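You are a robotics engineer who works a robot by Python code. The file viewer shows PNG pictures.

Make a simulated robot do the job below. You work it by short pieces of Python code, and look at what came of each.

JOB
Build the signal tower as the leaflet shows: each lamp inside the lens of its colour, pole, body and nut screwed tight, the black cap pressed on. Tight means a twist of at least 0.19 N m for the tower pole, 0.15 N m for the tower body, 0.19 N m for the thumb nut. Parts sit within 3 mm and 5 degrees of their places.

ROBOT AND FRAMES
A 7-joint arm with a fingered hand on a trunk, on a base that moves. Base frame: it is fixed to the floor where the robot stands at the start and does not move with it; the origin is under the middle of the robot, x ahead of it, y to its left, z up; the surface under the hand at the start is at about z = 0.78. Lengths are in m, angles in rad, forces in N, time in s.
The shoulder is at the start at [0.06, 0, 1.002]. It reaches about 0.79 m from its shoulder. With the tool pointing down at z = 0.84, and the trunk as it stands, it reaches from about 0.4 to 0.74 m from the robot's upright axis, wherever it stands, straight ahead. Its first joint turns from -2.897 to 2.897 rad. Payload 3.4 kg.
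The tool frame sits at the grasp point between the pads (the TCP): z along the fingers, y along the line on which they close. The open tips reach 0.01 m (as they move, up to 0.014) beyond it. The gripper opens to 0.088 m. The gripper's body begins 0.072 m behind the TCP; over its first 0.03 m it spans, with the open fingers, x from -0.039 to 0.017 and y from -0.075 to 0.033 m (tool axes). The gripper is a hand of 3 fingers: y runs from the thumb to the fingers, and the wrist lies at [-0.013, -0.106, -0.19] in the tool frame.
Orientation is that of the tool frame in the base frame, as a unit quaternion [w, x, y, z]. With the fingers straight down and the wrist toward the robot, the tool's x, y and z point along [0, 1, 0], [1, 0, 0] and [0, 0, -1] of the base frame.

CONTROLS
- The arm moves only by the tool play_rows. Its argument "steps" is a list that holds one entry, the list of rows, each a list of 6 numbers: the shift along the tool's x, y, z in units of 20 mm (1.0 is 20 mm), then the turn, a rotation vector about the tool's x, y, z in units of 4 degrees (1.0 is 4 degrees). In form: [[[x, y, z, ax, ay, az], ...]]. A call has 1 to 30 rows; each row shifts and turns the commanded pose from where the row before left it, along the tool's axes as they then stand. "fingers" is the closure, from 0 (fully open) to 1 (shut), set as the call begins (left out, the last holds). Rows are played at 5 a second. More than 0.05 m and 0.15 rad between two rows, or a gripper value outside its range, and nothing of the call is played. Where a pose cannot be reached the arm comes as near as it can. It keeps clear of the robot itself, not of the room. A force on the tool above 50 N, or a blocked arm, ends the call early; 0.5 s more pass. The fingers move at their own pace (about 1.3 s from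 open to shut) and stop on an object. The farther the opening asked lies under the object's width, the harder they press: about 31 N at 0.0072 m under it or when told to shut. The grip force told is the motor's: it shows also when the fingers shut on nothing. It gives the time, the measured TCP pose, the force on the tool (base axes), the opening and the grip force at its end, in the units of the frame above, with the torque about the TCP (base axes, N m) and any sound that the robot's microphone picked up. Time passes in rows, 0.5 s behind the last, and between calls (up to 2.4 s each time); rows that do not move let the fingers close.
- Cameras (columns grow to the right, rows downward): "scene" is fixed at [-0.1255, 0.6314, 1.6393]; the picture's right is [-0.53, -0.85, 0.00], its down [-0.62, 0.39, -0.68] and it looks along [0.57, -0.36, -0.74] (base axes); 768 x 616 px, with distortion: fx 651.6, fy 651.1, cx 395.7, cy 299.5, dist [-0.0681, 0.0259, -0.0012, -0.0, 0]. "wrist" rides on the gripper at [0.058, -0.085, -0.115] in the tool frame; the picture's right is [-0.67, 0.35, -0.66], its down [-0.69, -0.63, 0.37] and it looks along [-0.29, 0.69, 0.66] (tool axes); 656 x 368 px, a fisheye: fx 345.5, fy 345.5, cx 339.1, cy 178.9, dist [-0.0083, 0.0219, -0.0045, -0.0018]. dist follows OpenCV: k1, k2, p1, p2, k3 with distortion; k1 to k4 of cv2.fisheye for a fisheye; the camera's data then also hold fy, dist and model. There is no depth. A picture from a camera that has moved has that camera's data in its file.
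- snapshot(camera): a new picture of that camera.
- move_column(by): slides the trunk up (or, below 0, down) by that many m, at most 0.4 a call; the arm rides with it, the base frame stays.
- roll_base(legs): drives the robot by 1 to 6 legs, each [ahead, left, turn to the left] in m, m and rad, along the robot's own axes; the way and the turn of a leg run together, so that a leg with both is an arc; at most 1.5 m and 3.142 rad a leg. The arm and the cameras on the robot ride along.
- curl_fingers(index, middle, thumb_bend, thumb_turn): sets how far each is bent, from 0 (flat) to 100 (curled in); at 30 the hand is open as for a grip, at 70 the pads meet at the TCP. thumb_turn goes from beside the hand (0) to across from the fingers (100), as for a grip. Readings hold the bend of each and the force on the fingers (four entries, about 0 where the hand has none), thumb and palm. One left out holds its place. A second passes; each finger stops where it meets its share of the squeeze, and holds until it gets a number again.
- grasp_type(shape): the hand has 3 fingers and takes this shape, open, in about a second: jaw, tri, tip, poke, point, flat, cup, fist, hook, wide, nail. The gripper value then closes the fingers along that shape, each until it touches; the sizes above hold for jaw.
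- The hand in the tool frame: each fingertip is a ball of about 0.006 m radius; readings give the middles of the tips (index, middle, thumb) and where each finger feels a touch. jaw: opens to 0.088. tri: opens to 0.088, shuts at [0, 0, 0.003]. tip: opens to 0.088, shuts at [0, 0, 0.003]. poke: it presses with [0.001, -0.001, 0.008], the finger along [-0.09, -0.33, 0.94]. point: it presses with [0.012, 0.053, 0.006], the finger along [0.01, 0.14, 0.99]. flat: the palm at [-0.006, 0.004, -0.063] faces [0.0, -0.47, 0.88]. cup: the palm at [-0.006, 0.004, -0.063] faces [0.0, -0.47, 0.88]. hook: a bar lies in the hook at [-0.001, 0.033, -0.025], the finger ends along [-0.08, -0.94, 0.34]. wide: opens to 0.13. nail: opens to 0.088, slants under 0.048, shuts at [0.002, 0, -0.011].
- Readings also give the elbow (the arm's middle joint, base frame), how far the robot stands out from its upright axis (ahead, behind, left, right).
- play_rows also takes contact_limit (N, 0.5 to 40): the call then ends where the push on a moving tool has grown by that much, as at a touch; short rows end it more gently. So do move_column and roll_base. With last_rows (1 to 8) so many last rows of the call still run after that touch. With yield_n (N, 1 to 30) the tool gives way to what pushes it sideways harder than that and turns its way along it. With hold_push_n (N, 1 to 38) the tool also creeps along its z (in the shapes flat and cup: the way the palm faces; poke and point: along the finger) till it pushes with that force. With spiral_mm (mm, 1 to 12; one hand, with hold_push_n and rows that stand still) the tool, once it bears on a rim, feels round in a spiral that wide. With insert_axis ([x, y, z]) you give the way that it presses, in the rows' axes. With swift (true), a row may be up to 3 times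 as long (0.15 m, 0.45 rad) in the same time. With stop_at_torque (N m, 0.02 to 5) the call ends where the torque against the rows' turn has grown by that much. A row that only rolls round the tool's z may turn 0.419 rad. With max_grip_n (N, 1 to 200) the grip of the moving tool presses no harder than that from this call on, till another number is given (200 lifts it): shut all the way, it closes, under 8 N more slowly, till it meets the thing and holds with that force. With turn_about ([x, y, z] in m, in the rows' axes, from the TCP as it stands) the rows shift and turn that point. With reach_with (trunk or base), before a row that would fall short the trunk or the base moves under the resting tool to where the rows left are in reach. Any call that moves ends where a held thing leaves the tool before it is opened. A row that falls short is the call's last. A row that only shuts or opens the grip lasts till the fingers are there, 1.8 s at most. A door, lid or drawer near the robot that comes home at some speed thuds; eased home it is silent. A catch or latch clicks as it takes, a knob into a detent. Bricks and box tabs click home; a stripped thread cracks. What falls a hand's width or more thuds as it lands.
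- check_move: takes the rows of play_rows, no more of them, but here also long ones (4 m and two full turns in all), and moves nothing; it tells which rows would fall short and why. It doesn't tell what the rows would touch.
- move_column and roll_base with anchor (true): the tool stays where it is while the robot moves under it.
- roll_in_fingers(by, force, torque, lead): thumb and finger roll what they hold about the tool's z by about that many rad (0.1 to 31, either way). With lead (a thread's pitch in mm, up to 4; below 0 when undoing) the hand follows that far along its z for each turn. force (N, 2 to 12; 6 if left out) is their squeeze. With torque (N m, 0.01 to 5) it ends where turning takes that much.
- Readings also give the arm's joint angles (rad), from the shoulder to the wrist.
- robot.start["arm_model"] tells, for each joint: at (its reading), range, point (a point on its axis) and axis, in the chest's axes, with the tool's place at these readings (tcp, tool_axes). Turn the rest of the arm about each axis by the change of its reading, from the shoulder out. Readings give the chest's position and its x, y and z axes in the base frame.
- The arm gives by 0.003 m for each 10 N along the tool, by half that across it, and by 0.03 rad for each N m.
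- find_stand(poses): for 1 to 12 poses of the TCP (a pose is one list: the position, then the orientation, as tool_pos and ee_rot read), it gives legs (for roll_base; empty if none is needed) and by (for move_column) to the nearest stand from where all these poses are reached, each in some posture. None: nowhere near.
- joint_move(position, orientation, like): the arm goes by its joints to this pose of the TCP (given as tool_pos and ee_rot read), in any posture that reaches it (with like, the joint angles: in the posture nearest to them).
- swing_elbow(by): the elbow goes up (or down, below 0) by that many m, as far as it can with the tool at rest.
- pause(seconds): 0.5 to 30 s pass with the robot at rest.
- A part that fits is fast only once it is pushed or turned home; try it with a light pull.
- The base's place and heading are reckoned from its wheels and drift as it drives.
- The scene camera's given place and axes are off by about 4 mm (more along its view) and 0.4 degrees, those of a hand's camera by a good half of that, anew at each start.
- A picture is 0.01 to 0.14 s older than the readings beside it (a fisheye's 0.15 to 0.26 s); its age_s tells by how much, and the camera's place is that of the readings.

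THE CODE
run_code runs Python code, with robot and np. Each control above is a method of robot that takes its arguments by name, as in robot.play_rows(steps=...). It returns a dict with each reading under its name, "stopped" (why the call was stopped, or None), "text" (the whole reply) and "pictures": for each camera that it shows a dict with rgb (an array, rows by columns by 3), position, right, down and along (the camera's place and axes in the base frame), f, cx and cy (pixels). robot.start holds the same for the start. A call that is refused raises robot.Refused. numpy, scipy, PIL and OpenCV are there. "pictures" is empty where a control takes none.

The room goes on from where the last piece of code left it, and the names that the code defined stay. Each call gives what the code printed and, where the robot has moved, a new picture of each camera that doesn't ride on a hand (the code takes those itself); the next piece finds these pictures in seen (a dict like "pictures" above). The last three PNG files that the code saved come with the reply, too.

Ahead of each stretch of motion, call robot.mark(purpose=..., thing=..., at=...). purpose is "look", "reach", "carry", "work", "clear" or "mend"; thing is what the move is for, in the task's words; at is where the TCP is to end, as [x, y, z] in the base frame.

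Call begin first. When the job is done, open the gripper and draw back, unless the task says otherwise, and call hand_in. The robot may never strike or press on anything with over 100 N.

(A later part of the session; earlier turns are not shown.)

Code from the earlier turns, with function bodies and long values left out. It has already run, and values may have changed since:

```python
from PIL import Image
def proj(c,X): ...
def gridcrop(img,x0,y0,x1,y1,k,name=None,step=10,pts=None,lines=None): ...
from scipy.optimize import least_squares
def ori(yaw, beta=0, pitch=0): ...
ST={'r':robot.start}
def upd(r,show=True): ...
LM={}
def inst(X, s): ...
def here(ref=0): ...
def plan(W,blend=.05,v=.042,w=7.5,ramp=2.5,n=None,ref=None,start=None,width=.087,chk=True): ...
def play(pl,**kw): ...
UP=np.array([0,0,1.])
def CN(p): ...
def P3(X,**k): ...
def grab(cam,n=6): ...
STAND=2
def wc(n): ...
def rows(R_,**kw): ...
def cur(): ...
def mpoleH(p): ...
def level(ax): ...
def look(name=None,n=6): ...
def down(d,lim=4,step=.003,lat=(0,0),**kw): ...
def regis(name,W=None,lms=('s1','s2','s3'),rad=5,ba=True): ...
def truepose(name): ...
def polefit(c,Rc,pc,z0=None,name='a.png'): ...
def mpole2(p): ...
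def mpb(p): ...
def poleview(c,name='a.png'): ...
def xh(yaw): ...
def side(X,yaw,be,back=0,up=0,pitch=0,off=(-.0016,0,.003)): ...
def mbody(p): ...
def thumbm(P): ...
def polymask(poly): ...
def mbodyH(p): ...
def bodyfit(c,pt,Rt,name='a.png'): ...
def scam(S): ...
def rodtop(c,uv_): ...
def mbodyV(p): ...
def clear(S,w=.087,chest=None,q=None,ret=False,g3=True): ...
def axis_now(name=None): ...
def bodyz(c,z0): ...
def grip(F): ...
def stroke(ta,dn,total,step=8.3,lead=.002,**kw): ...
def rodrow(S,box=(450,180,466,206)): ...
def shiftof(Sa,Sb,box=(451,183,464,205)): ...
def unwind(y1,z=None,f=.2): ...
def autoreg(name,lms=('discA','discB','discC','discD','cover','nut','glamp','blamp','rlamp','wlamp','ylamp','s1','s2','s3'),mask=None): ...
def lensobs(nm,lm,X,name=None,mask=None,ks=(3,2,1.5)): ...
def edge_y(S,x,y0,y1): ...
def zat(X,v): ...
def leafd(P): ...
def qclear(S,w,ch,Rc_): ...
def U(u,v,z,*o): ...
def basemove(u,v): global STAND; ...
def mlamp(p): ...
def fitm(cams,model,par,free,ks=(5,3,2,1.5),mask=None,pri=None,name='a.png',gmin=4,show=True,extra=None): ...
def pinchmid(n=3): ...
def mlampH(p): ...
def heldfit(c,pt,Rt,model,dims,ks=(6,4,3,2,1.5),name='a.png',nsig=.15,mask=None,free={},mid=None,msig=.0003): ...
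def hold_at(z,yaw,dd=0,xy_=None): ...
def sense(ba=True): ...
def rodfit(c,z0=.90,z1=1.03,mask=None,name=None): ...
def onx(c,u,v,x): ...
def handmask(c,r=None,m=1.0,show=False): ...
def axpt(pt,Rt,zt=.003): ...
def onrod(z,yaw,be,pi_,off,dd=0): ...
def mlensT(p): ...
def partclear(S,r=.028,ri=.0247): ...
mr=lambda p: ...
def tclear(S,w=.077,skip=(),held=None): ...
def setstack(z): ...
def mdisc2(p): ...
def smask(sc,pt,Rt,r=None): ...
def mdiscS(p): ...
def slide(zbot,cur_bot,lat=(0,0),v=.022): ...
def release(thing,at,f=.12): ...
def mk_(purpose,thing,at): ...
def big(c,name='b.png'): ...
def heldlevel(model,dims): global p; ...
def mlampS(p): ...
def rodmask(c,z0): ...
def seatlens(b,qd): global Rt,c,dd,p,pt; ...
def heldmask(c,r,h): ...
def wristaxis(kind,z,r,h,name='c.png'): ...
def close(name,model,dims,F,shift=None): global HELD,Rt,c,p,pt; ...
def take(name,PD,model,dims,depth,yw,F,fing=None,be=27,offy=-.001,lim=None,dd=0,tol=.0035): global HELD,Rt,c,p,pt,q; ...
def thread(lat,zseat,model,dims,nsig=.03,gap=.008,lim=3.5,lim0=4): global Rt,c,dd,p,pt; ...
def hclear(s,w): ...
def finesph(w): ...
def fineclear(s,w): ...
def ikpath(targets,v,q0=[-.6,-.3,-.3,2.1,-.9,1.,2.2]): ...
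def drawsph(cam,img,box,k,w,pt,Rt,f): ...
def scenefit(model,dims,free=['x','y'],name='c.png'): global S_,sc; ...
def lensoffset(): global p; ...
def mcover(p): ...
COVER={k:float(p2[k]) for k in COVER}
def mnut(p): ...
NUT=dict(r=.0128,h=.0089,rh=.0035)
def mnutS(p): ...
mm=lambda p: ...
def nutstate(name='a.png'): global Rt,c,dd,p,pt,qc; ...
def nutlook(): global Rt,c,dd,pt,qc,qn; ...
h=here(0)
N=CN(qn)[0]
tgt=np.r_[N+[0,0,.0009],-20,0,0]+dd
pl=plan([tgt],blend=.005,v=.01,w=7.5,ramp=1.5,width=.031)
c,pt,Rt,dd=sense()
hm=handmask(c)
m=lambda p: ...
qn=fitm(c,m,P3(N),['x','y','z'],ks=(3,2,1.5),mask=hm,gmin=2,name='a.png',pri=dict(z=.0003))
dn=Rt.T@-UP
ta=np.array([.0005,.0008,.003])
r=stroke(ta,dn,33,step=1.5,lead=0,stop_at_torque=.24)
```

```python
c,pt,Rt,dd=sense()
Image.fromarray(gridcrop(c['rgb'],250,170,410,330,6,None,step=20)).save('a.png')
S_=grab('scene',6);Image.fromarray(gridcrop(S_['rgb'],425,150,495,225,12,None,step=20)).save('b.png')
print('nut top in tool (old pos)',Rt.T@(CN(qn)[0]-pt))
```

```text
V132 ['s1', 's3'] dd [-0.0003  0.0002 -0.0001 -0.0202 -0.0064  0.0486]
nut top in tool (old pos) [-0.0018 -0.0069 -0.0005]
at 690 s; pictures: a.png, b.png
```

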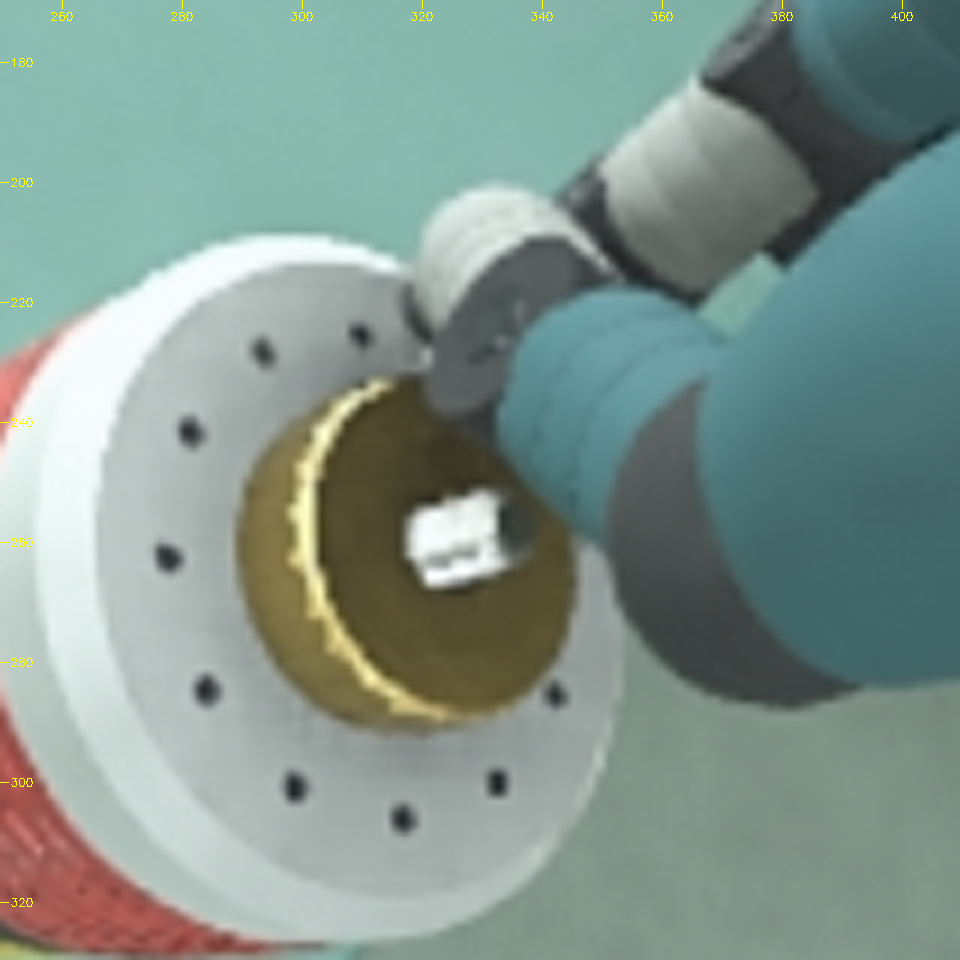

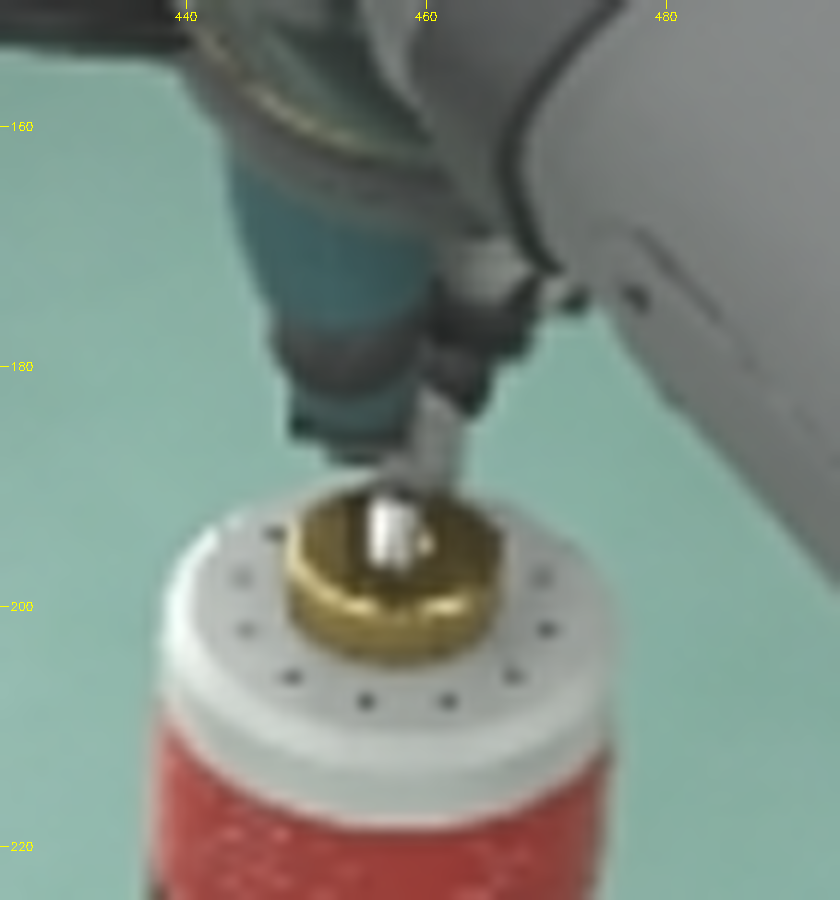

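```python
mk_('mend','thumb nut',[.4708,.1604,1.066])
r=upd(robot.curl_fingers(index=52));print(r['text']);print(COVER,NUT)
```

```text
t 692.6 p [0.4727, 0.1591, 1.0514] yaw -51.9 up [ 0.004  0.006 -1.   ] F [-0.1, -0.3, 0.1] M [-0.01, 0.0, -0.03] w 0.0014 0.0 stop None
time_s: 692.6
tool_pos: [0.4727, 0.1591, 1.0514]
ee_rot: [0.002, 0.945, 0.326, 0.003]
contact_force: [-0.1, -0.3, 0.1]
mean force: [2.36, -1.21, 0.23]
moment: [-0.01, 0.0, -0.03]
grip_width: 0.0014
grip_force: 0.0
shape: fingers
bend: [52.0, 100.0, 84.0, 100.0]
finger forces: [0.0, 0.0, 0.0, 0.0, 0.1, 0.0]
fingertips: [[0.0039, 0.0254, 0.0025], [-0.0082, -0.0023, -0.0498], [0.0043, 0.0141, -0.0095]]
joint angles: [-0.934, 0.269, -1.36, 1.148, -0.26, 1.546, 0.93]
elbow: [0.1186, 0.1914, 1.1004]
trunk travel left (down, up): [-0.327, 0.263]
robot x, y, heading: [0.0189, 0.1, 0.431]
stands out: [0.49, 0.27, 0.277, 0.278]
chest position: [0.0166, 0.1001, 0.8529]
chest axes: [[0.9082, 0.4185, 0.0003], [-0.4185, 0.9082, -0.0005], [-0.0005, 0.0003, 1.0]]
{'r': 0.027857164988479666, 'h': 0.011516390292488049, 'hs': 0.0029557475427346223, 'rs': 0.02486616295938642, 'rh': 0.0034210150986031793} {'r': 0.0128, 'h': 0.0089, 'rh': 0.0035}
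at 693 s; pictures: scene
```

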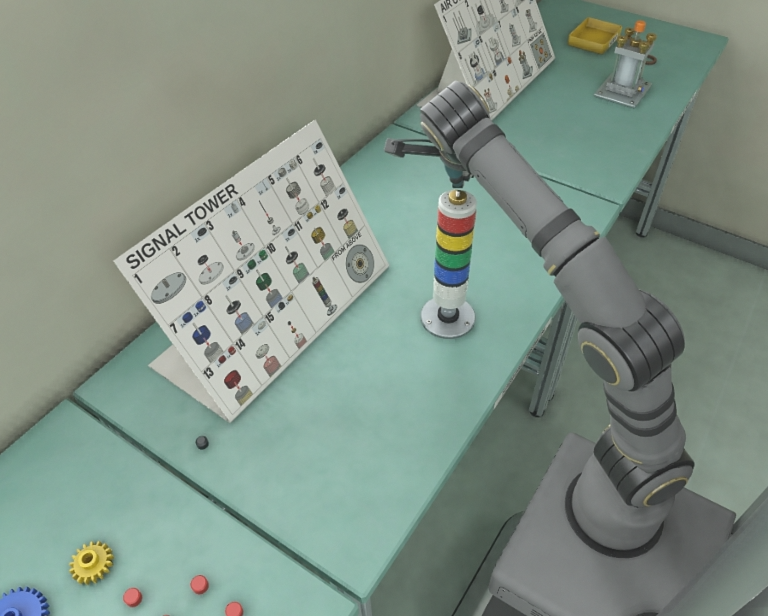

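```python
h=here(-52);N=np.array([.4708,.1604,1.051])
W_=[h+[0,0,.012,0,0,0],np.r_[N[:2],1.070,-5,0,0]]
pl=plan(W_,blend=.004,v=.012,w=7.5,ramp=1.5,width=.04,ref=-52)
r=play(pl)
r=upd(robot.grasp_type(shape='jaw'));print(r['fingertips'],r['joint angles'])
c,pt,Rt,dd=sense();hm=handmask(c)
mN=lambda p:[(CN(p)[0],UP,.0128,0,(75,125)),(CN(p)[0],UP,.0128,0,(215,285)),(CN(p)[0],UP,.0123,0,(-60,60)),(CN(p)[0],UP,.0128,-.0089,(-70,70)),(CN(p)[0],UP,.0123,0,(125,215))]
qn=fitm(c,mN,P3(N),['x','y','z'],ks=(4,3,2,1.5),mask=hm,gmin=2,name='a.png',pri=dict(z=.0003))
print('nut top in tool',Rt.T@(CN(qn)[0]-pt))
```

```text
clear {'tower': (0.012, 0, 6), 'stack': (-0.0, 0, 9)} ikerr 0.0000 j6 1.31 q [ 0.27 -0.07 -0.05  1.27 -0.13  1.31  0.19]
9 rows; every row is in reach
fingertips at the last pose, as now bent (base frame): [[0.497, 0.162, 1.067], [0.468, 0.152, 1.119], [0.485, 0.163, 1.079]]
t 694.8 p [0.4701, 0.159, 1.0688] yaw -5.2 up [-0.001  0.001 -1.   ] F [-0.1, 0.5, -0.1] M [-0.01, 0.01, 0.0] w 0.0014 0.2 stop None
  err [-0.0007 -0.0014 -0.0012 -0.1903 -0.0773 -0.0847]
t 695.7 p [0.4702, 0.1591, 1.0688] yaw -5.2 up [ 0.  0. -1.] F [0.1, 0.1, -0.1] M [-0.04, 0.01, -0.02] w 0.0779 0.1 stop None
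[[0.0052, 0.0492, 0.0019], [-0.0098, 0.0457, 0.004], [-0.0004, -0.0431, 0.0032]] [-1.229, -0.307, -1.166, 1.271, -0.592, 1.395, 0.442]
V133 ['s1', 's3'] dd [-0.0003 -0.     -0.0001 -0.0076 -0.005   0.0468]
x=0.4703(0.0001) y=0.1601(0.0001) z=1.0508(0.0002) res px 0.18 n 199
nut top in tool [ 0.001  -0.0007  0.0185]
at 699 s; pictures: scene, a.png
```

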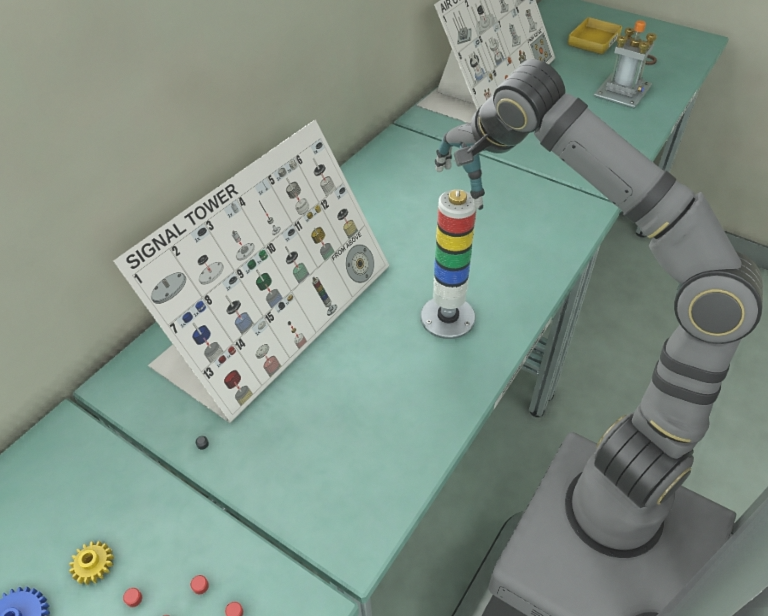

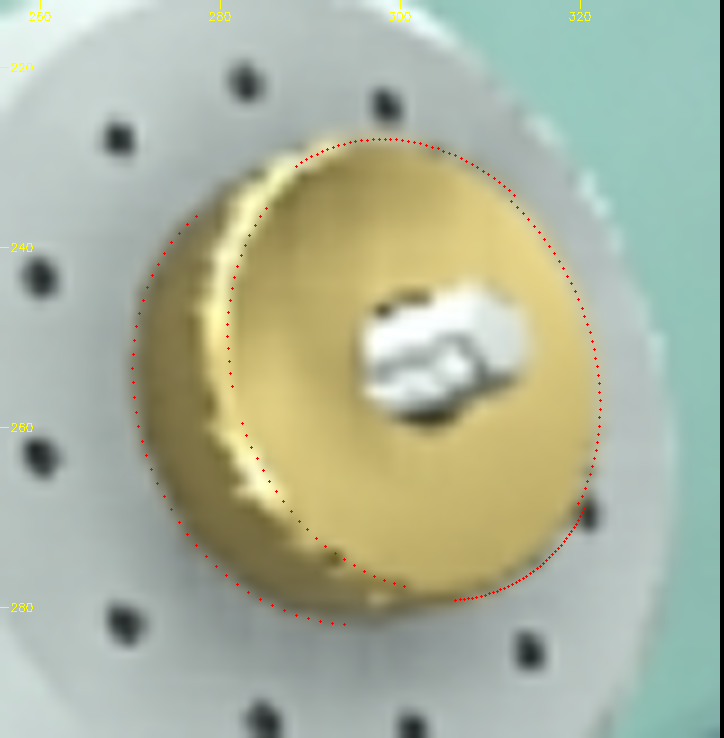

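```python
N=CN(qn)[0];R_=ori(-5)
P=N-R_@np.array([-.001,.0003,0])
g=np.r_[P[:2],N[2],-5,0,0]+dd
mk_('reach','thumb nut',g)
r=play(plan([g+[0,0,.016,0,0,0],g+[0,0,.008,0,0,0]],blend=.002,v=.002,ramp=1,chk=False),fingers=.645)
print(r['fingertips'],r['finger forces'])
c,pt,Rt,dd=sense();hm=handmask(c)
qn=fitm(c,lambda p:mN(p)[:4],P3(N),['x','y','z'],ks=(4,3,2,1.5),mask=hm,gmin=2,name='a.png',pri=dict(z=.0003))
o=Rt.T@(CN(qn)[0]-pt);print('nut top in tool',o)
```

```text
t 701.6 p [0.4695, 0.1614, 1.0598] yaw -5.2 up [ 0.  0. -1.] F [0.5, 0.7, -0.2] M [-0.05, -0.01, 0.06] w 0.0323 0.0 stop None
  err [-0.0003  0.0003  0.0011 -0.1828  0.005  -0.0468]
[[0.0048, 0.0209, 0.0031], [-0.0084, 0.0214, 0.0027], [0.0001, -0.0227, 0.0022]] [0.0, 0.1, 0.0, 0.0, 0.0, 0.0]
V134 ['s1', 's3'] dd [-0.0005  0.0002 -0.0002 -0.0037  0.0294  0.0734]
x=0.4695(0.0002) y=0.1602(0.0001) z=1.0508(0.0003) res px 0.25 n 106
nut top in tool [-0.001  -0.0009  0.0086]
at 702 s; pictures: scene, a.png
```

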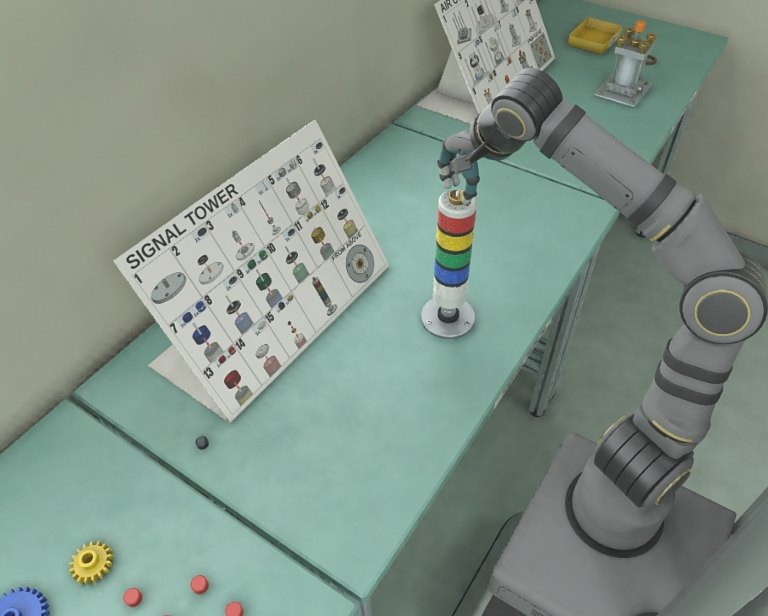

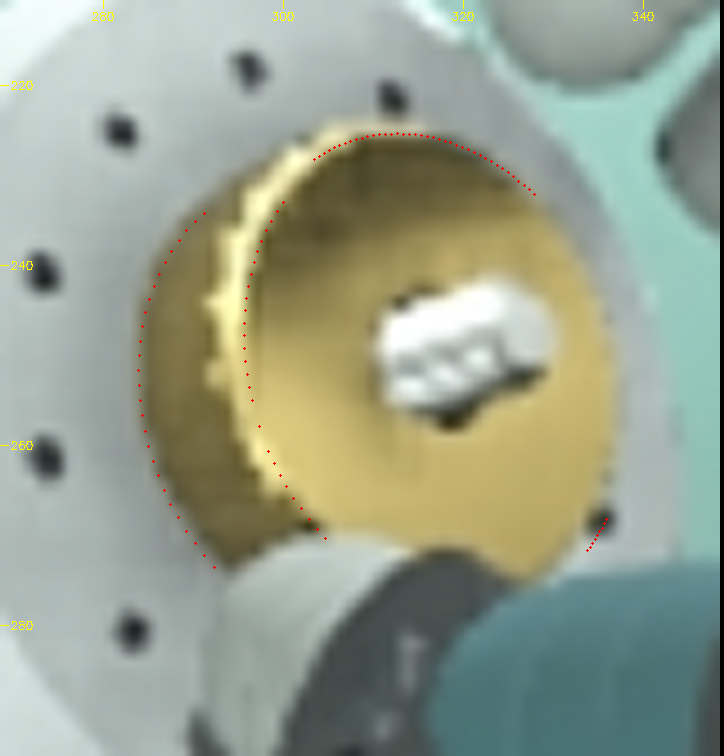

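```python
la=Rt@np.array([0,-.0008,0])
r=down(.0105,lim=4,step=.0015,lat=la[:2],fingers=.69);print(r['text'])
c,pt,Rt,dd=sense();hm=handmask(c)
qn=fitm(c,lambda p:mN(p)[:4],P3(N),['x','y','z'],ks=(4,3,2,1.5),mask=hm,gmin=2,name='a.png',pri=dict(z=.0003))
o=Rt.T@(CN(qn)[0]-pt);print('nut top in tool',o)
```

```text
t 704.3 p [0.4696, 0.162, 1.0515] yaw -5.2 up [ 0.001  0.001 -1.   ] F [0.7, 0.3, 2.8] M [0.04, 0.08, -0.01] w 0.027 0.1 stop stopped in row 9: the force on the tool changed by as much as was asked; the commanded pose now lies on the row's line, as far along as the tool got
  err [ 0.0004  0.0006  0.0028 -0.0028  0.0388 -0.0702]
time_s: 704.3
tool_pos: [0.4696, 0.162, 1.0515]
ee_rot: [0.0, 0.738, 0.674, 0.001]
contact_force: [0.7, 0.3, 2.8]
moment: [0.04, 0.08, -0.01]
grip_width: 0.027
grip_force: 0.1
shape: jaw
bend: [58.0, 58.0, 58.0, 100.0]
finger forces: [0.0, 0.1, 0.0, 0.0, 2.2, 0.0]
fingertips: [[0.0053, 0.0201, 0.0025], [-0.0096, 0.0191, 0.003], [0.0, -0.0199, 0.0026]]
touch: [-, -, [0.0032, -0.0236, 0.0093]]
joint angles: [-1.152, -0.344, -1.077, 1.374, -0.627, 1.346, 0.489]
elbow: [0.1019, 0.0549, 1.1013]
joints allow a turn about the tool's z of: [1.396, -1.571]
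trunk travel left (down, up): [-0.328, 0.262]
robot x, y, heading: [0.0189, 0.1, 0.431]
stands out: [0.48, 0.27, 0.277, 0.278]
chest position: [0.0162, 0.1012, 0.8544]
chest axes: [[0.9082, 0.4185, 0.0006], [-0.4185, 0.9082, -0.0004], [-0.0007, 0.0001, 1.0]]
stopped in row 9: the force on the tool changed by as much as was asked; the commanded pose now lies on the row's line, as far along as the tool got
V135 ['s1', 's3'] dd [-0.      0.0001 -0.0001  0.0043  0.0148  0.0071]
x=0.4705(0.0002) y=0.1598(0.0002) z=1.0509(0.0003) res px 0.24 n 106
nut top in tool [-0.0018  0.0008  0.0006]
at 704 s; pictures: scene, a.png
```

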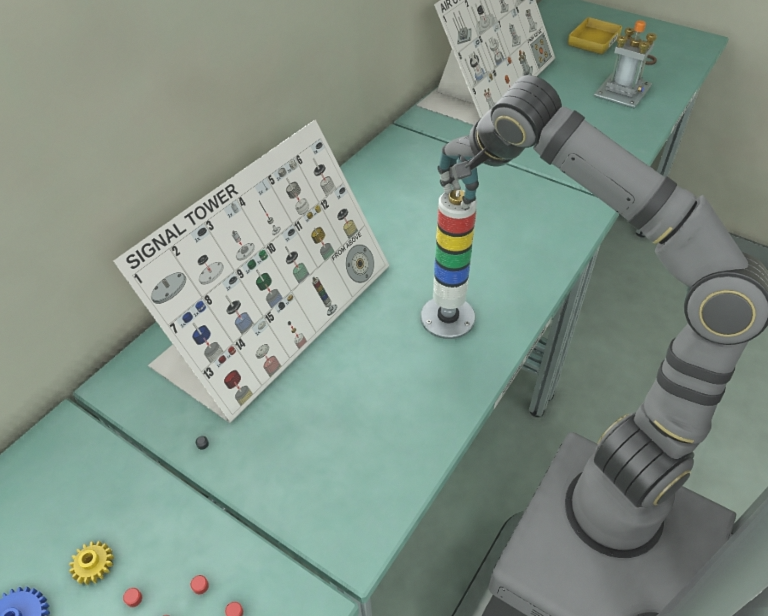

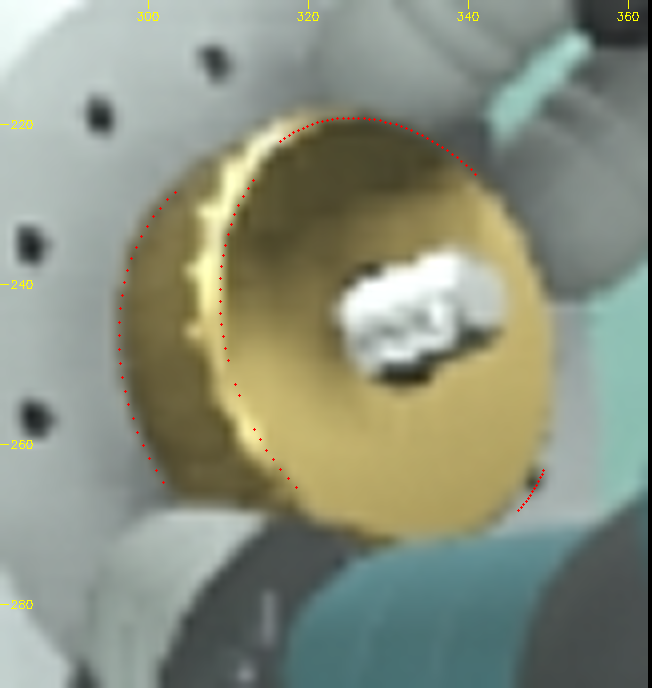

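```python
mk_('work','thumb nut',here(0))
r=rows([[0]*6]*3,fingers=1,max_grip_n=25,hold_push_n=5);print(r['text'])
```

```text
t 705.9 p [0.47, 0.1622, 1.0512] yaw -4.9 up [ 0.002  0.004 -1.   ] F [0.3, 0.8, 6.1] M [0.05, -0.05, 0.07] w 0.0174 24.7 stop None
time_s: 705.9
tool_pos: [0.47, 0.1622, 1.0512]
ee_rot: [0.001, 0.737, 0.676, 0.002]
contact_force: [0.3, 0.8, 6.1]
mean force: [0.29, 0.68, 4.36]
moment: [0.05, -0.05, 0.07]
grip_width: 0.0174
grip_force: 24.7
shape: jaw
bend: [61.0, 62.0, 62.0, 100.0]
finger forces: [20.3, 8.8, 0.0, 0.0, 24.2, 0.1]
fingertips: [[0.0039, 0.0159, 0.0034], [-0.0093, 0.0143, 0.0035], [-0.001, -0.0151, 0.0022]]
touch: [[0.0036, 0.0143, 0.0039], [-0.0067, 0.0131, 0.0027], [-0.0004, -0.0117, 0.002]]
joint angles: [-1.15, -0.344, -1.075, 1.377, -0.627, 1.342, 0.489]
elbow: [0.1029, 0.0537, 1.105]
joints allow a turn about the tool's z of: [1.396, -1.571]
trunk travel left (down, up): [-0.328, 0.262]
robot x, y, heading: [0.0189, 0.1, 0.431]
stands out: [0.477, 0.27, 0.277, 0.278]
chest position: [0.016, 0.1012, 0.8545]
chest axes: [[0.9082, 0.4185, 0.0008], [-0.4185, 0.9082, -0.0004], [-0.0009, 0.0001, 1.0]]
at 706 s; pictures: scene
```

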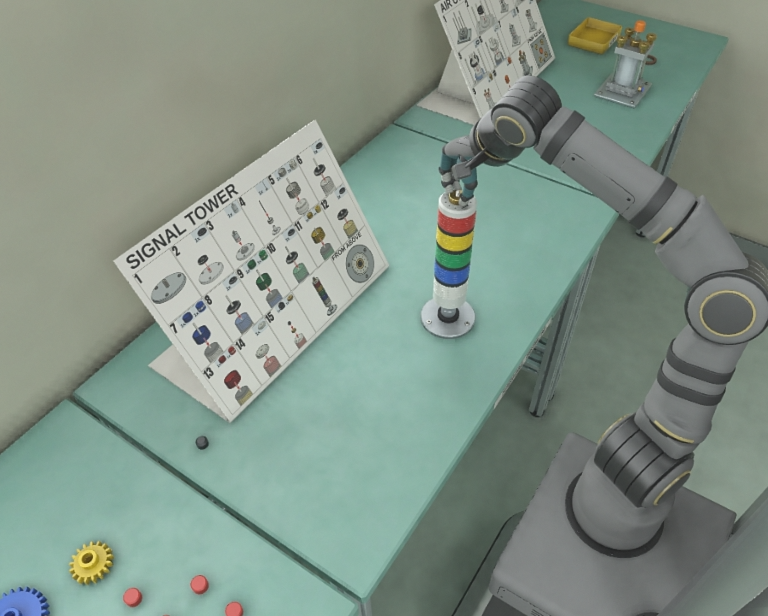

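```python
ta=np.array([-.0016,.0008,.003]);dn=cur()[1].T@-UP
r=stroke(ta,dn,12,step=1.5,lead=0,stop_at_torque=.24,hold_push_n=5);print(r['text'])
```

```text
t 708.6 p [0.4694, 0.1626, 1.0514] yaw -16.7 up [ 0.     0.003 -1.   ] F [1.7, 2.0, 5.5] M [0.04, -0.15, 0.12] w 0.0166 24.8 stop None
time_s: 708.6
tool_pos: [0.4694, 0.1626, 1.0514]
ee_rot: [0.001, 0.803, 0.597, 0.001]
contact_force: [1.7, 2.0, 5.5]
moment: [0.04, -0.15, 0.12]
grip_width: 0.0166
grip_force: 24.8
shape: jaw
bend: [61.0, 61.0, 62.0, 100.0]
finger forces: [23.0, 8.4, 0.0, 0.0, 24.2, 0.1]
fingertips: [[0.0039, 0.0159, 0.0034], [-0.0104, 0.0164, 0.0029], [-0.0025, -0.0147, 0.0017]]
touch: [[0.0041, 0.0134, 0.0054], [-0.008, 0.0127, 0.0029], [-0.0015, -0.0114, 0.0015]]
joint angles: [-1.101, -0.234, -1.087, 1.353, -0.614, 1.377, 0.654]
elbow: [0.099, 0.0797, 1.1115]
joints allow a turn about the tool's z of: [1.222, -1.745]
trunk travel left (down, up): [-0.328, 0.262]
robot x, y, heading: [0.0189, 0.1, 0.431]
stands out: [0.475, 0.27, 0.277, 0.278]
chest position: [0.0161, 0.1014, 0.8545]
chest axes: [[0.9082, 0.4185, 0.0006], [-0.4185, 0.9082, -0.0006], [-0.0008, 0.0003, 1.0]]
at 709 s; pictures: scene
```

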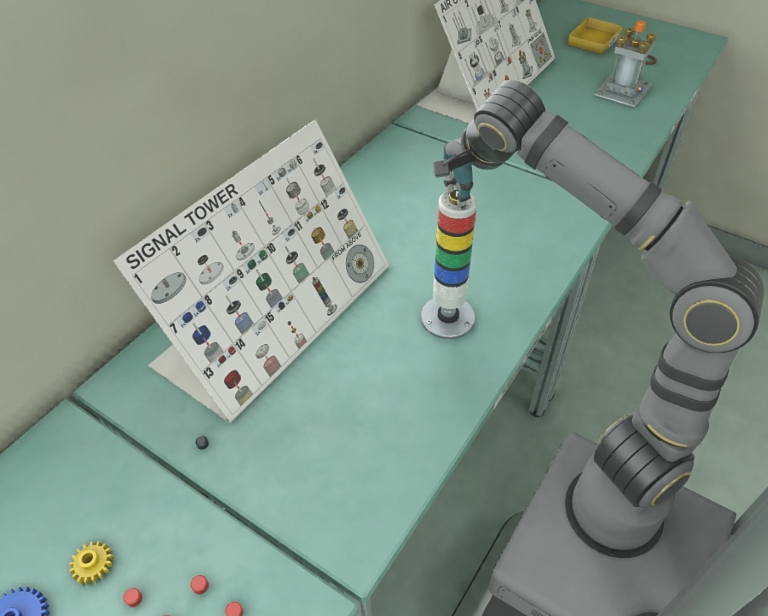

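```python
c,pt,Rt,dd=sense();hm=handmask(c)
qn=fitm(c,lambda p:mN(p)[:4],P3(N),['x','y','z'],ks=(4,3,2,1.5),mask=hm,gmin=2,name='a.png',pri=dict(z=.0003))
o=Rt.T@(CN(qn)[0]-pt);print('nut top in tool',o)
import cv2
def topview(c,C,z,R=.03,n=480):
    u=np.linspace(-R,R,n);X,Y=np.meshgrid(u,u)
    P=np.stack([C[0]-Y.ravel(),C[1]-X.ravel(),np.full(n*n,z)],1)
    uv=np.asarray(proj(c,P)).reshape(n,n,2).astype(np.float32)
    return cv2.remap(np.ascontiguousarray(c['rgb']),uv[...,0],uv[...,1],cv2.INTER_CUBIC)
ims=[]
for nm in ['V130','V131','V132','V133','V135',ST['nm']]:
    cc=wc(nm);q_=fitm(cc,lambda p:mN(p)[:4],P3(N),['x','y'],ks=(5,4,3,2,1.5),mask=handmask(cc) if nm!='V132' else (lambda P:np.zeros(len(P),bool)),gmin=2,name=None)
    ims.append(topview(cc,CN(q_)[0],q_['z']-.009))
Image.fromarray(np.vstack([np.hstack(ims[:3]),np.hstack(ims[3:])])).save('b.png')
```

```text
V136 ['s1', 's3'] dd [-0.0007 -0.0007  0.     -0.0388 -0.1084  0.0642]
x=0.4701(0.0002) y=0.1596(0.0002) z=1.0508(0.0003) res px 0.26 n 89
nut top in tool [-0.0026  0.0003  0.0005]
x=0.4711(0.0001) y=0.1603(0.0001) res px 0.23 n 107
x=0.4708(0.0001) y=0.1604(0.0001) res px 0.26 n 124
x=0.4706(0.0001) y=0.1615(0.0001) res px 0.21 n 149
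x=0.4703(0.0001) y=0.1601(0.0001) res px 0.24 n 158
x=0.4705(0.0001) y=0.1598(0.0001) res px 0.24 n 105
x=0.4701(0.0001) y=0.1596(0.0001) res px 0.26 n 88
at 709 s; pictures: a.png, b.png
```

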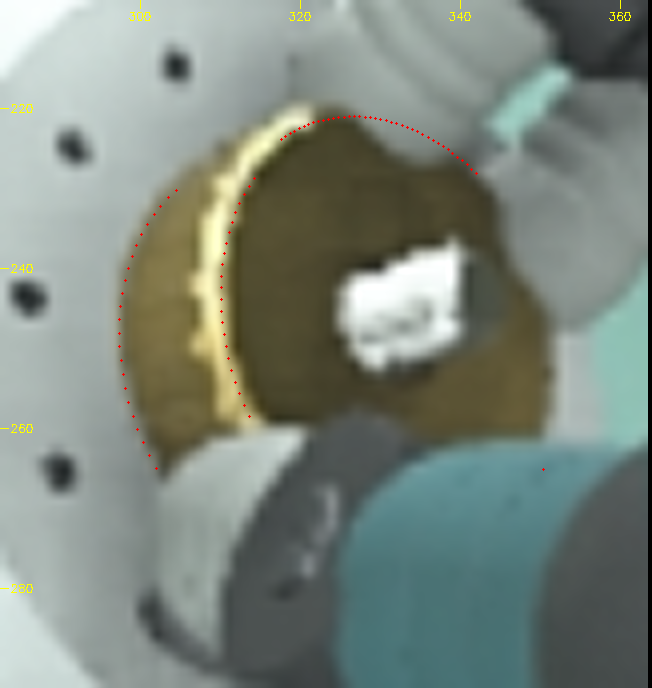

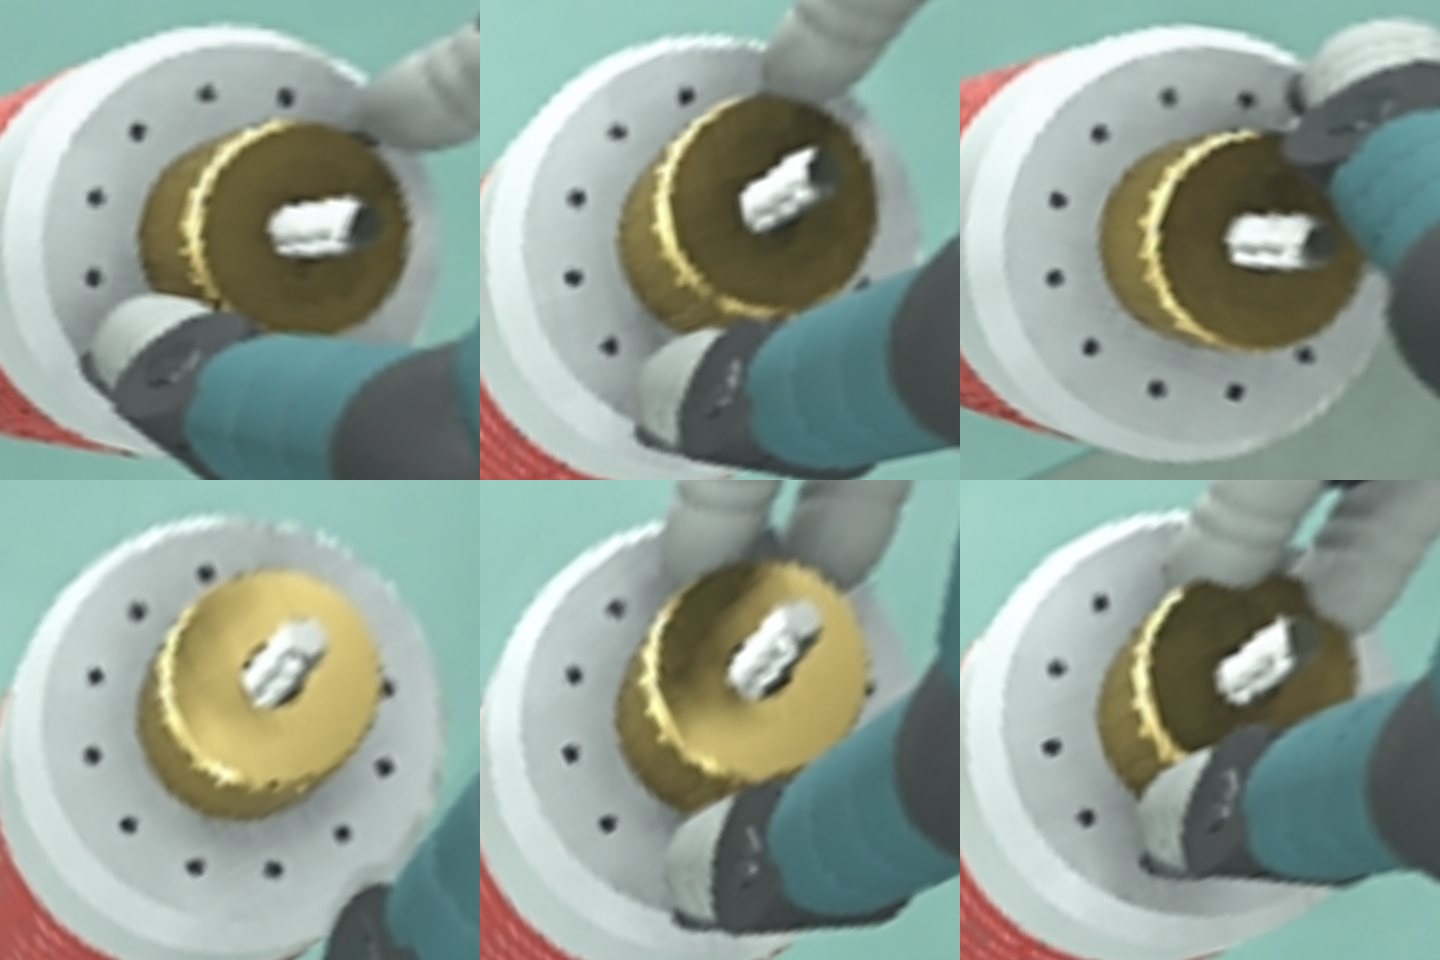

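```python
r=upd(robot.pause(seconds=.5));print(r['moment'],r['fingertips'],r['touch'],r['finger forces'],r.get('mean force'))
ims=[]
for nm in ['V129','V130','V132','V133']:
    cc=wc(nm);uv=np.asarray(proj(cc,np.array([[.4705,.1605,1.046]])))[0]
    x0,y0=int(uv[0])-36,int(uv[1])-36
    ims.append(cv2.resize(np.ascontiguousarray(cc['rgb'][y0:y0+72,x0:x0+72]),None,fx=9,fy=9,interpolation=cv2.INTER_CUBIC))
Image.fromarray(np.vstack([np.hstack(ims[:2]),np.hstack(ims[2:])])).save('b.png')
```

```text
t 709.1 p [0.4704, 0.1614, 1.0503] yaw -16.8 up [ 0.     0.003 -1.   ] F [1.4, 0.0, 5.8] M [0.05, -0.15, 0.13] w 0.017 25.0 stop None
[0.05, -0.15, 0.13] [[0.0039, 0.0159, 0.0034], [-0.0099, 0.0154, 0.0029], [0.0, -0.0155, 0.0018]] [[0.0045, 0.0142, 0.0056], [-0.0083, 0.0117, 0.003], [-0.0003, -0.0115, 0.002]] [23.7, 7.7, 0.0, 0.0, 24.1, 0.0] [1.08, 0.72, 5.02]
at 709 s; pictures: scene, b.png
```

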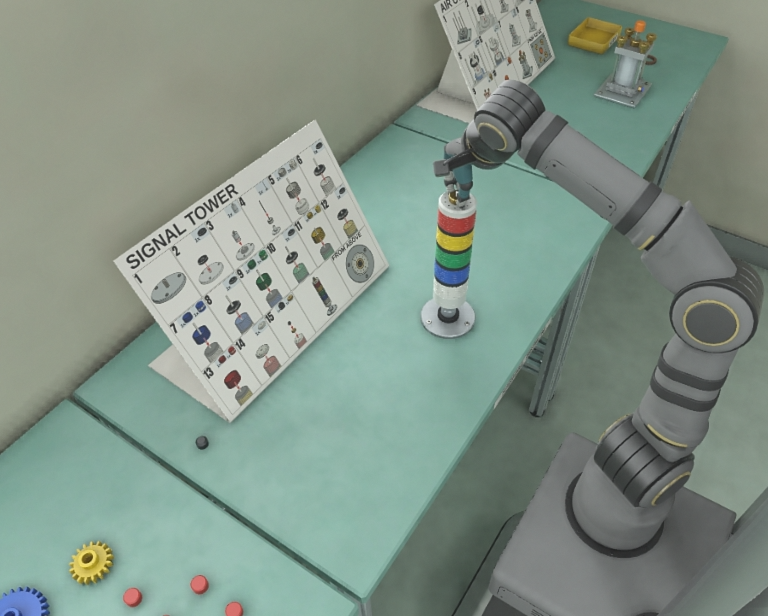

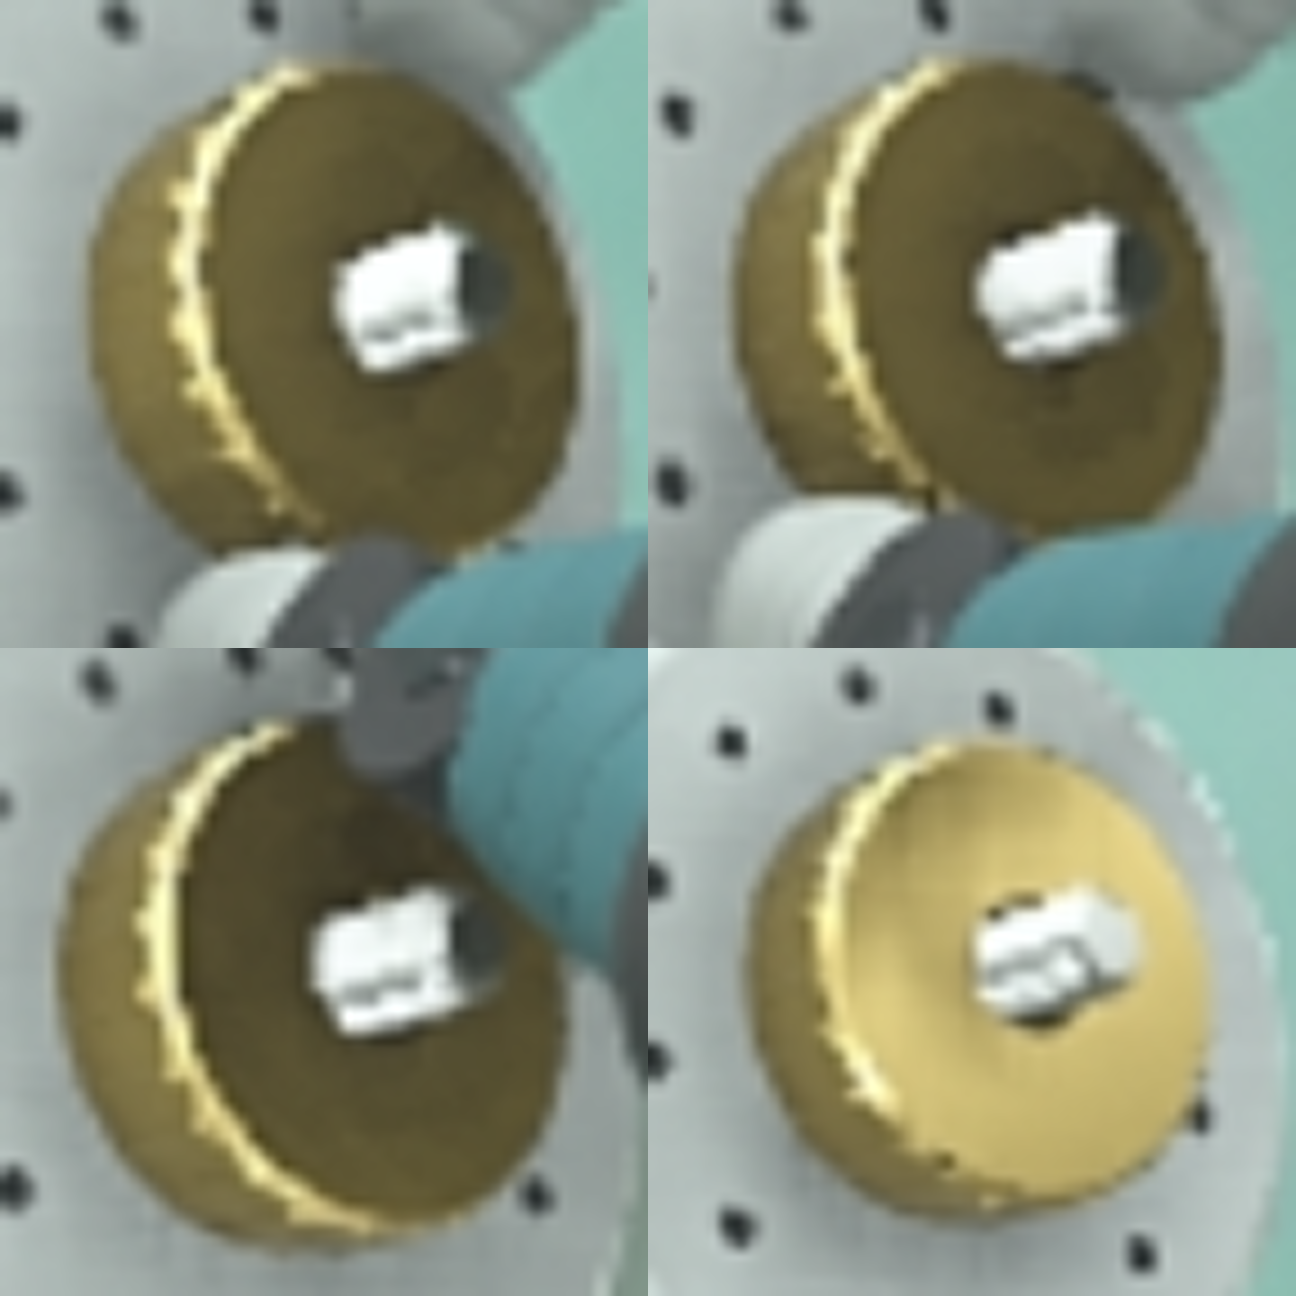

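```python
from scipy import ndimage as ndi
def dots(cc,C,z):
    n=600;R=.03;T=topview(cc,C,z,R,n).astype(float).mean(2);bg=ndi.median_filter(T[::4,::4],15);bg=cv2.resize(bg,(n,n));D=(bg-T)/np.maximum(bg,1)
    lab,k=ndi.label(D>.3);out=[]
    for i in range(1,k+1):
        m=lab==i;a=m.sum();yy,xx=np.nonzero(m);cy,cx=yy.mean(),xx.mean()
        X=C[0]-(cy/(n-1)*2-1)*R;Y=C[1]-(cx/(n-1)*2-1)*R;rr=np.hypot(X-C[0],Y-C[1])
        if 150<a<700 and .017<rr<.0205 and max(np.ptp(yy),np.ptp(xx))<34:
            mm=ndi.binary_dilation(m,iterations=6);ring=ndi.binary_dilation(m,iterations=12)&~mm
            if T[ring].min()<.72*np.median(T[ring]):continue
            w=np.clip(1-T/np.median(T[ring]),0,1)*mm;cy,cx=ndi.center_of_mass(w)
            out.append(proj(cc,np.array([[C[0]-(cy/(n-1)*2-1)*R,C[1]-(cx/(n-1)*2-1)*R,z]]))[0])
    return np.array(out)
VV=['V129','V130','V131','V132','V133','V134','V135','V136'];RES={}
mN2=lambda p:[(CN(p)[0],UP,.0128,-p['hb'],(-70,70)),(CN(p)[0],UP,.0128,-.0005,(80,125)),(CN(p)[0],UP,.0128,-.0005,(235,280)),(CN(p)[0],UP,.0123,0,(140,220))]
for nm in VV:
    cc=wc(nm);hm=handmask(cc) if nm!='V132' else (lambda P:(P[:,0]>316)&(P[:,1]<252))
    q_=fitm(cc,lambda p:mN(p)[:4],P3(N),['x','y'],ks=(5,4,3,2,1.5),mask=hm,gmin=2,name=None,show=False)
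    C=CN(q_)[0];uv=dots(cc,C,1.042);RES[nm]=(cc,C,uv,hm);print(nm,len(uv),C)
# dot ring radius from all views, z fixed
def ringfit(cc,C,uv,rd,z=1.042):
    def P(x):
        a=np.radians(np.arange(12)*30+x[2]);return proj(cc,np.c_[x[0]+rd*np.cos(a),x[1]+rd*np.sin(a),np.full(12,z)])
    idx=[np.argmin(np.linalg.norm(P([C[0],C[1],15])-u,axis=1)) for u in uv]
    s=least_squares(lambda x:(P(x)[idx]-uv).ravel(),[C[0],C[1],15],x_scale=[.001,.001,3]);return s.x,s.fun
for rd in [.0183,.0185,.0187,.0189,.0191]:
    print(rd,np.sqrt(np.mean(np.concatenate([ringfit(*RES[nm][:3],rd)[1] for nm in VV if len(RES[nm][2])>=3])**2)))
```

```text
V129 6 [0.4708 0.1604 1.0508]
V130 5 [0.4711 0.1603 1.0508]
V131 5 [0.4708 0.1604 1.0508]
V132 9 [0.4706 0.1614 1.0508]
V133 10 [0.4703 0.1601 1.0508]
V134 7 [0.4695 0.1601 1.0508]
V135 4 [0.4705 0.1598 1.0508]
V136 4 [0.4701 0.1596 1.0508]
0.0183 0.6785027211717981
0.0185 0.46327619986875546
0.0187 0.2540145452707961
0.0189 0.09937509187695093
0.0191 0.22470736031486235
at 709 s; pictures: none, as the robot has not moved
```

```python
rd=.01891;A=[];b=[];names=[]
for nm in VV:
    cc,C,uv,hm=RES[nm];x,f=ringfit(cc,C,uv,rd)
    mT=lambda p:[(CN(p)[0],UP,.0128,-.0005,(80,125)),(CN(p)[0],UP,.0128,-.0005,(235,280)),(CN(p)[0],UP,.0128,-.0089,(-70,70))]
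    mB=lambda p:[(CN(p)[0],UP,.0128,0,(-75,75))]
    qb=fitm(cc,mB,P3([C[0],C[1],1.042]),['x','y'],ks=(3,2,1.5),mask=hm,gmin=2,name=None,show=False)
    d=np.array([qb['x'],qb['y']])-x[:2];v=np.array([x[0],x[1],1.042])-cc['position'];el=v[:2]/-v[2]
    print(nm,'dots phase %.1f'%x[2],'bottom ring offset mm',(d*1e3).round(2),'view',el.round(2),'along %.2f across %.2f'%(d@el/np.linalg.norm(el)**2*1e3,(d[0]*el[1]-d[1]*el[0])/np.linalg.norm(el)*1e3))
    if nm not in('V129',):
        A+= [[1,0,el[0]],[0,1,el[1]]];b+=list(d*1e3)
s=np.linalg.lstsq(np.array(A),np.array(b),rcond=None);print('offset x,y, gap',s[0],np.array(A)@s[0]-b)
```

```text
V129 dots phase 13.8 bottom ring offset mm [ 0.29 -1.28] view [ 0.11 -0.84] along 1.54 across -0.12
V130 dots phase 13.1 bottom ring offset mm [0.55 0.11] view [ 0.1  -0.84] along -0.05 across -0.55
V131 dots phase 13.0 bottom ring offset mm [0.61 0.21] view [ 0.48 -0.7 ] along 0.20 across -0.62
V132 dots phase 12.8 bottom ring offset mm [0.5 0.2] view [-0.01 -0.81] along -0.25 across -0.50
V133 dots phase 12.8 bottom ring offset mm [0.43 0.11] view [ 0.56 -0.47] along 0.35 across -0.37
V134 dots phase 12.5 bottom ring offset mm [0.59 0.22] view [ 0.6  -0.52] along 0.38 across -0.56
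V135 dots phase 12.7 bottom ring offset mm [0.57 0.2 ] view [ 0.65 -0.56] along 0.35 across -0.52
V136 dots phase 11.4 bottom ring offset mm [0.33 0.19] view [ 0.52 -0.69] along 0.05 across -0.38
offset x,y, gap [0.5087 0.181  0.0051] [-0.0358  0.0677 -0.0957 -0.0312  0.0095 -0.0199  0.0777  0.0638 -0.0816 -0.0459 -0.0559 -0.0221  0.1818 -0.0124]
at 709 s; pictures: none, as the robot has not moved
```

```python
ta=np.array([-.002,.0005,.003]);dn=cur()[1].T@-UP
r=stroke(ta,dn,18,step=1.5,lead=0,stop_at_torque=.17,hold_push_n=3);print(r['text'])
```

```text
t 712.5 p [0.4709, 0.1626, 1.0506] yaw -34.7 up [ 0.004  0.002 -1.   ] F [1.6, 1.2, 3.3] M [0.0, -0.04, 0.13] w 0.0169 25.0 stop None
time_s: 712.5
tool_pos: [0.4709, 0.1626, 1.0506]
ee_rot: [0.0, 0.886, 0.464, 0.002]
contact_force: [1.6, 1.2, 3.3]
moment: [0.0, -0.04, 0.13]
grip_width: 0.0169
grip_force: 25.0
shape: jaw
bend: [61.0, 62.0, 62.0, 100.0]
finger forces: [21.3, 8.9, 0.0, 0.0, 24.6, 0.0]
fingertips: [[0.0039, 0.0159, 0.0034], [-0.0099, 0.0154, 0.0029], [-0.0015, -0.0148, 0.002]]
touch: [[0.0049, 0.014, 0.0046], [-0.0077, 0.0134, 0.0022], [-0.0002, -0.0112, 0.0021]]
joint angles: [-1.042, -0.038, -1.157, 1.281, -0.536, 1.454, 0.862]
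elbow: [0.1043, 0.1242, 1.1154]
joints allow a turn about the tool's z of: [0.873, -2.094]
trunk travel left (down, up): [-0.328, 0.262]
robot x, y, heading: [0.0189, 0.1, 0.431]
stands out: [0.471, 0.27, 0.277, 0.278]
chest position: [0.0162, 0.1015, 0.8545]
chest axes: [[0.9082, 0.4185, 0.0005], [-0.4185, 0.9082, -0.0007], [-0.0007, 0.0004, 1.0]]
at 712 s; pictures: scene
```

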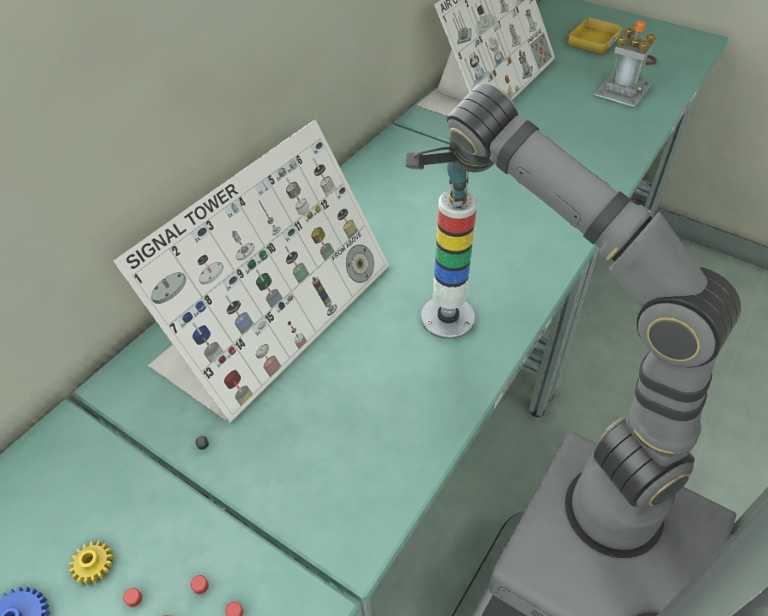

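```python
def state():
    global c,pt,Rt,dd
    c,pt,Rt,dd=sense();nm=ST['nm'];cc=c;hm=handmask(c)
    q_=fitm(cc,lambda p:mN(p)[:4],P3(N),['x','y'],ks=(5,4,3,2,1.5),mask=hm,gmin=2,name=None,show=False)
    C=CN(q_)[0];uv=dots(cc,C,1.042);RES[nm]=(cc,C,uv,hm);x,f=ringfit(cc,C,uv,rd)
    qb=fitm(cc,mB,P3([C[0],C[1],1.042]),['x','y'],ks=(3,2,1.5),mask=hm,gmin=2,name=None,show=False)
    d=np.array([qb['x'],qb['y']])-x[:2];print(nm,len(uv),'dots phase %.1f'%x[2],'bottom ring offset mm',(d*1e3).round(2),'nut in tool',Rt.T@(C-pt))
def unwrap(cc,C,r=.0128,z0=-.009,z1=.001,n=1440,m=80):
    a=np.radians(np.linspace(0,360,n,endpoint=False));z=np.linspace(z1,z0,m);A_,Z=np.meshgrid(a,z)
    P=np.c_[C[0]+r*np.cos(A_.ravel()),C[1]+r*np.sin(A_.ravel()),C[2]+Z.ravel()]
    uv=np.asarray(proj(cc,P)).reshape(m,n,2).astype(np.float32)
    return cv2.remap(np.ascontiguousarray(cc['rgb']),uv[...,0],uv[...,1],cv2.INTER_CUBIC)
state()
ims=[]
for nm in ['V130','V131','V132','V133','V134','V135','V136',ST['nm']]:
    cc,C=RES[nm][:2];U_=unwrap(cc,C)[:,80:780].astype(float).mean(2)
    H=U_/ndi.gaussian_filter(U_,(1,20));ims.append(np.clip(128+(H-1)*1200,0,255).astype(np.uint8));ims.append(np.full((4,700),255,np.uint8))
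Image.fromarray(cv2.resize(np.vstack(ims),None,fx=2,fy=1.6)).save('b.png')
Image.fromarray(gridcrop(c['rgb'],270,190,380,300,8,None,step=20)).save('a.png')
```

```text
V137 ['s1', 's3'] dd [ 0.0004 -0.0001  0.0001  0.0094  0.0152 -0.0572]
V137 5 dots phase 6.0 bottom ring offset mm [0.37 0.37] nut in tool [-0.0019 -0.0003  0.0001]
at 712 s; pictures: b.png, a.png
```

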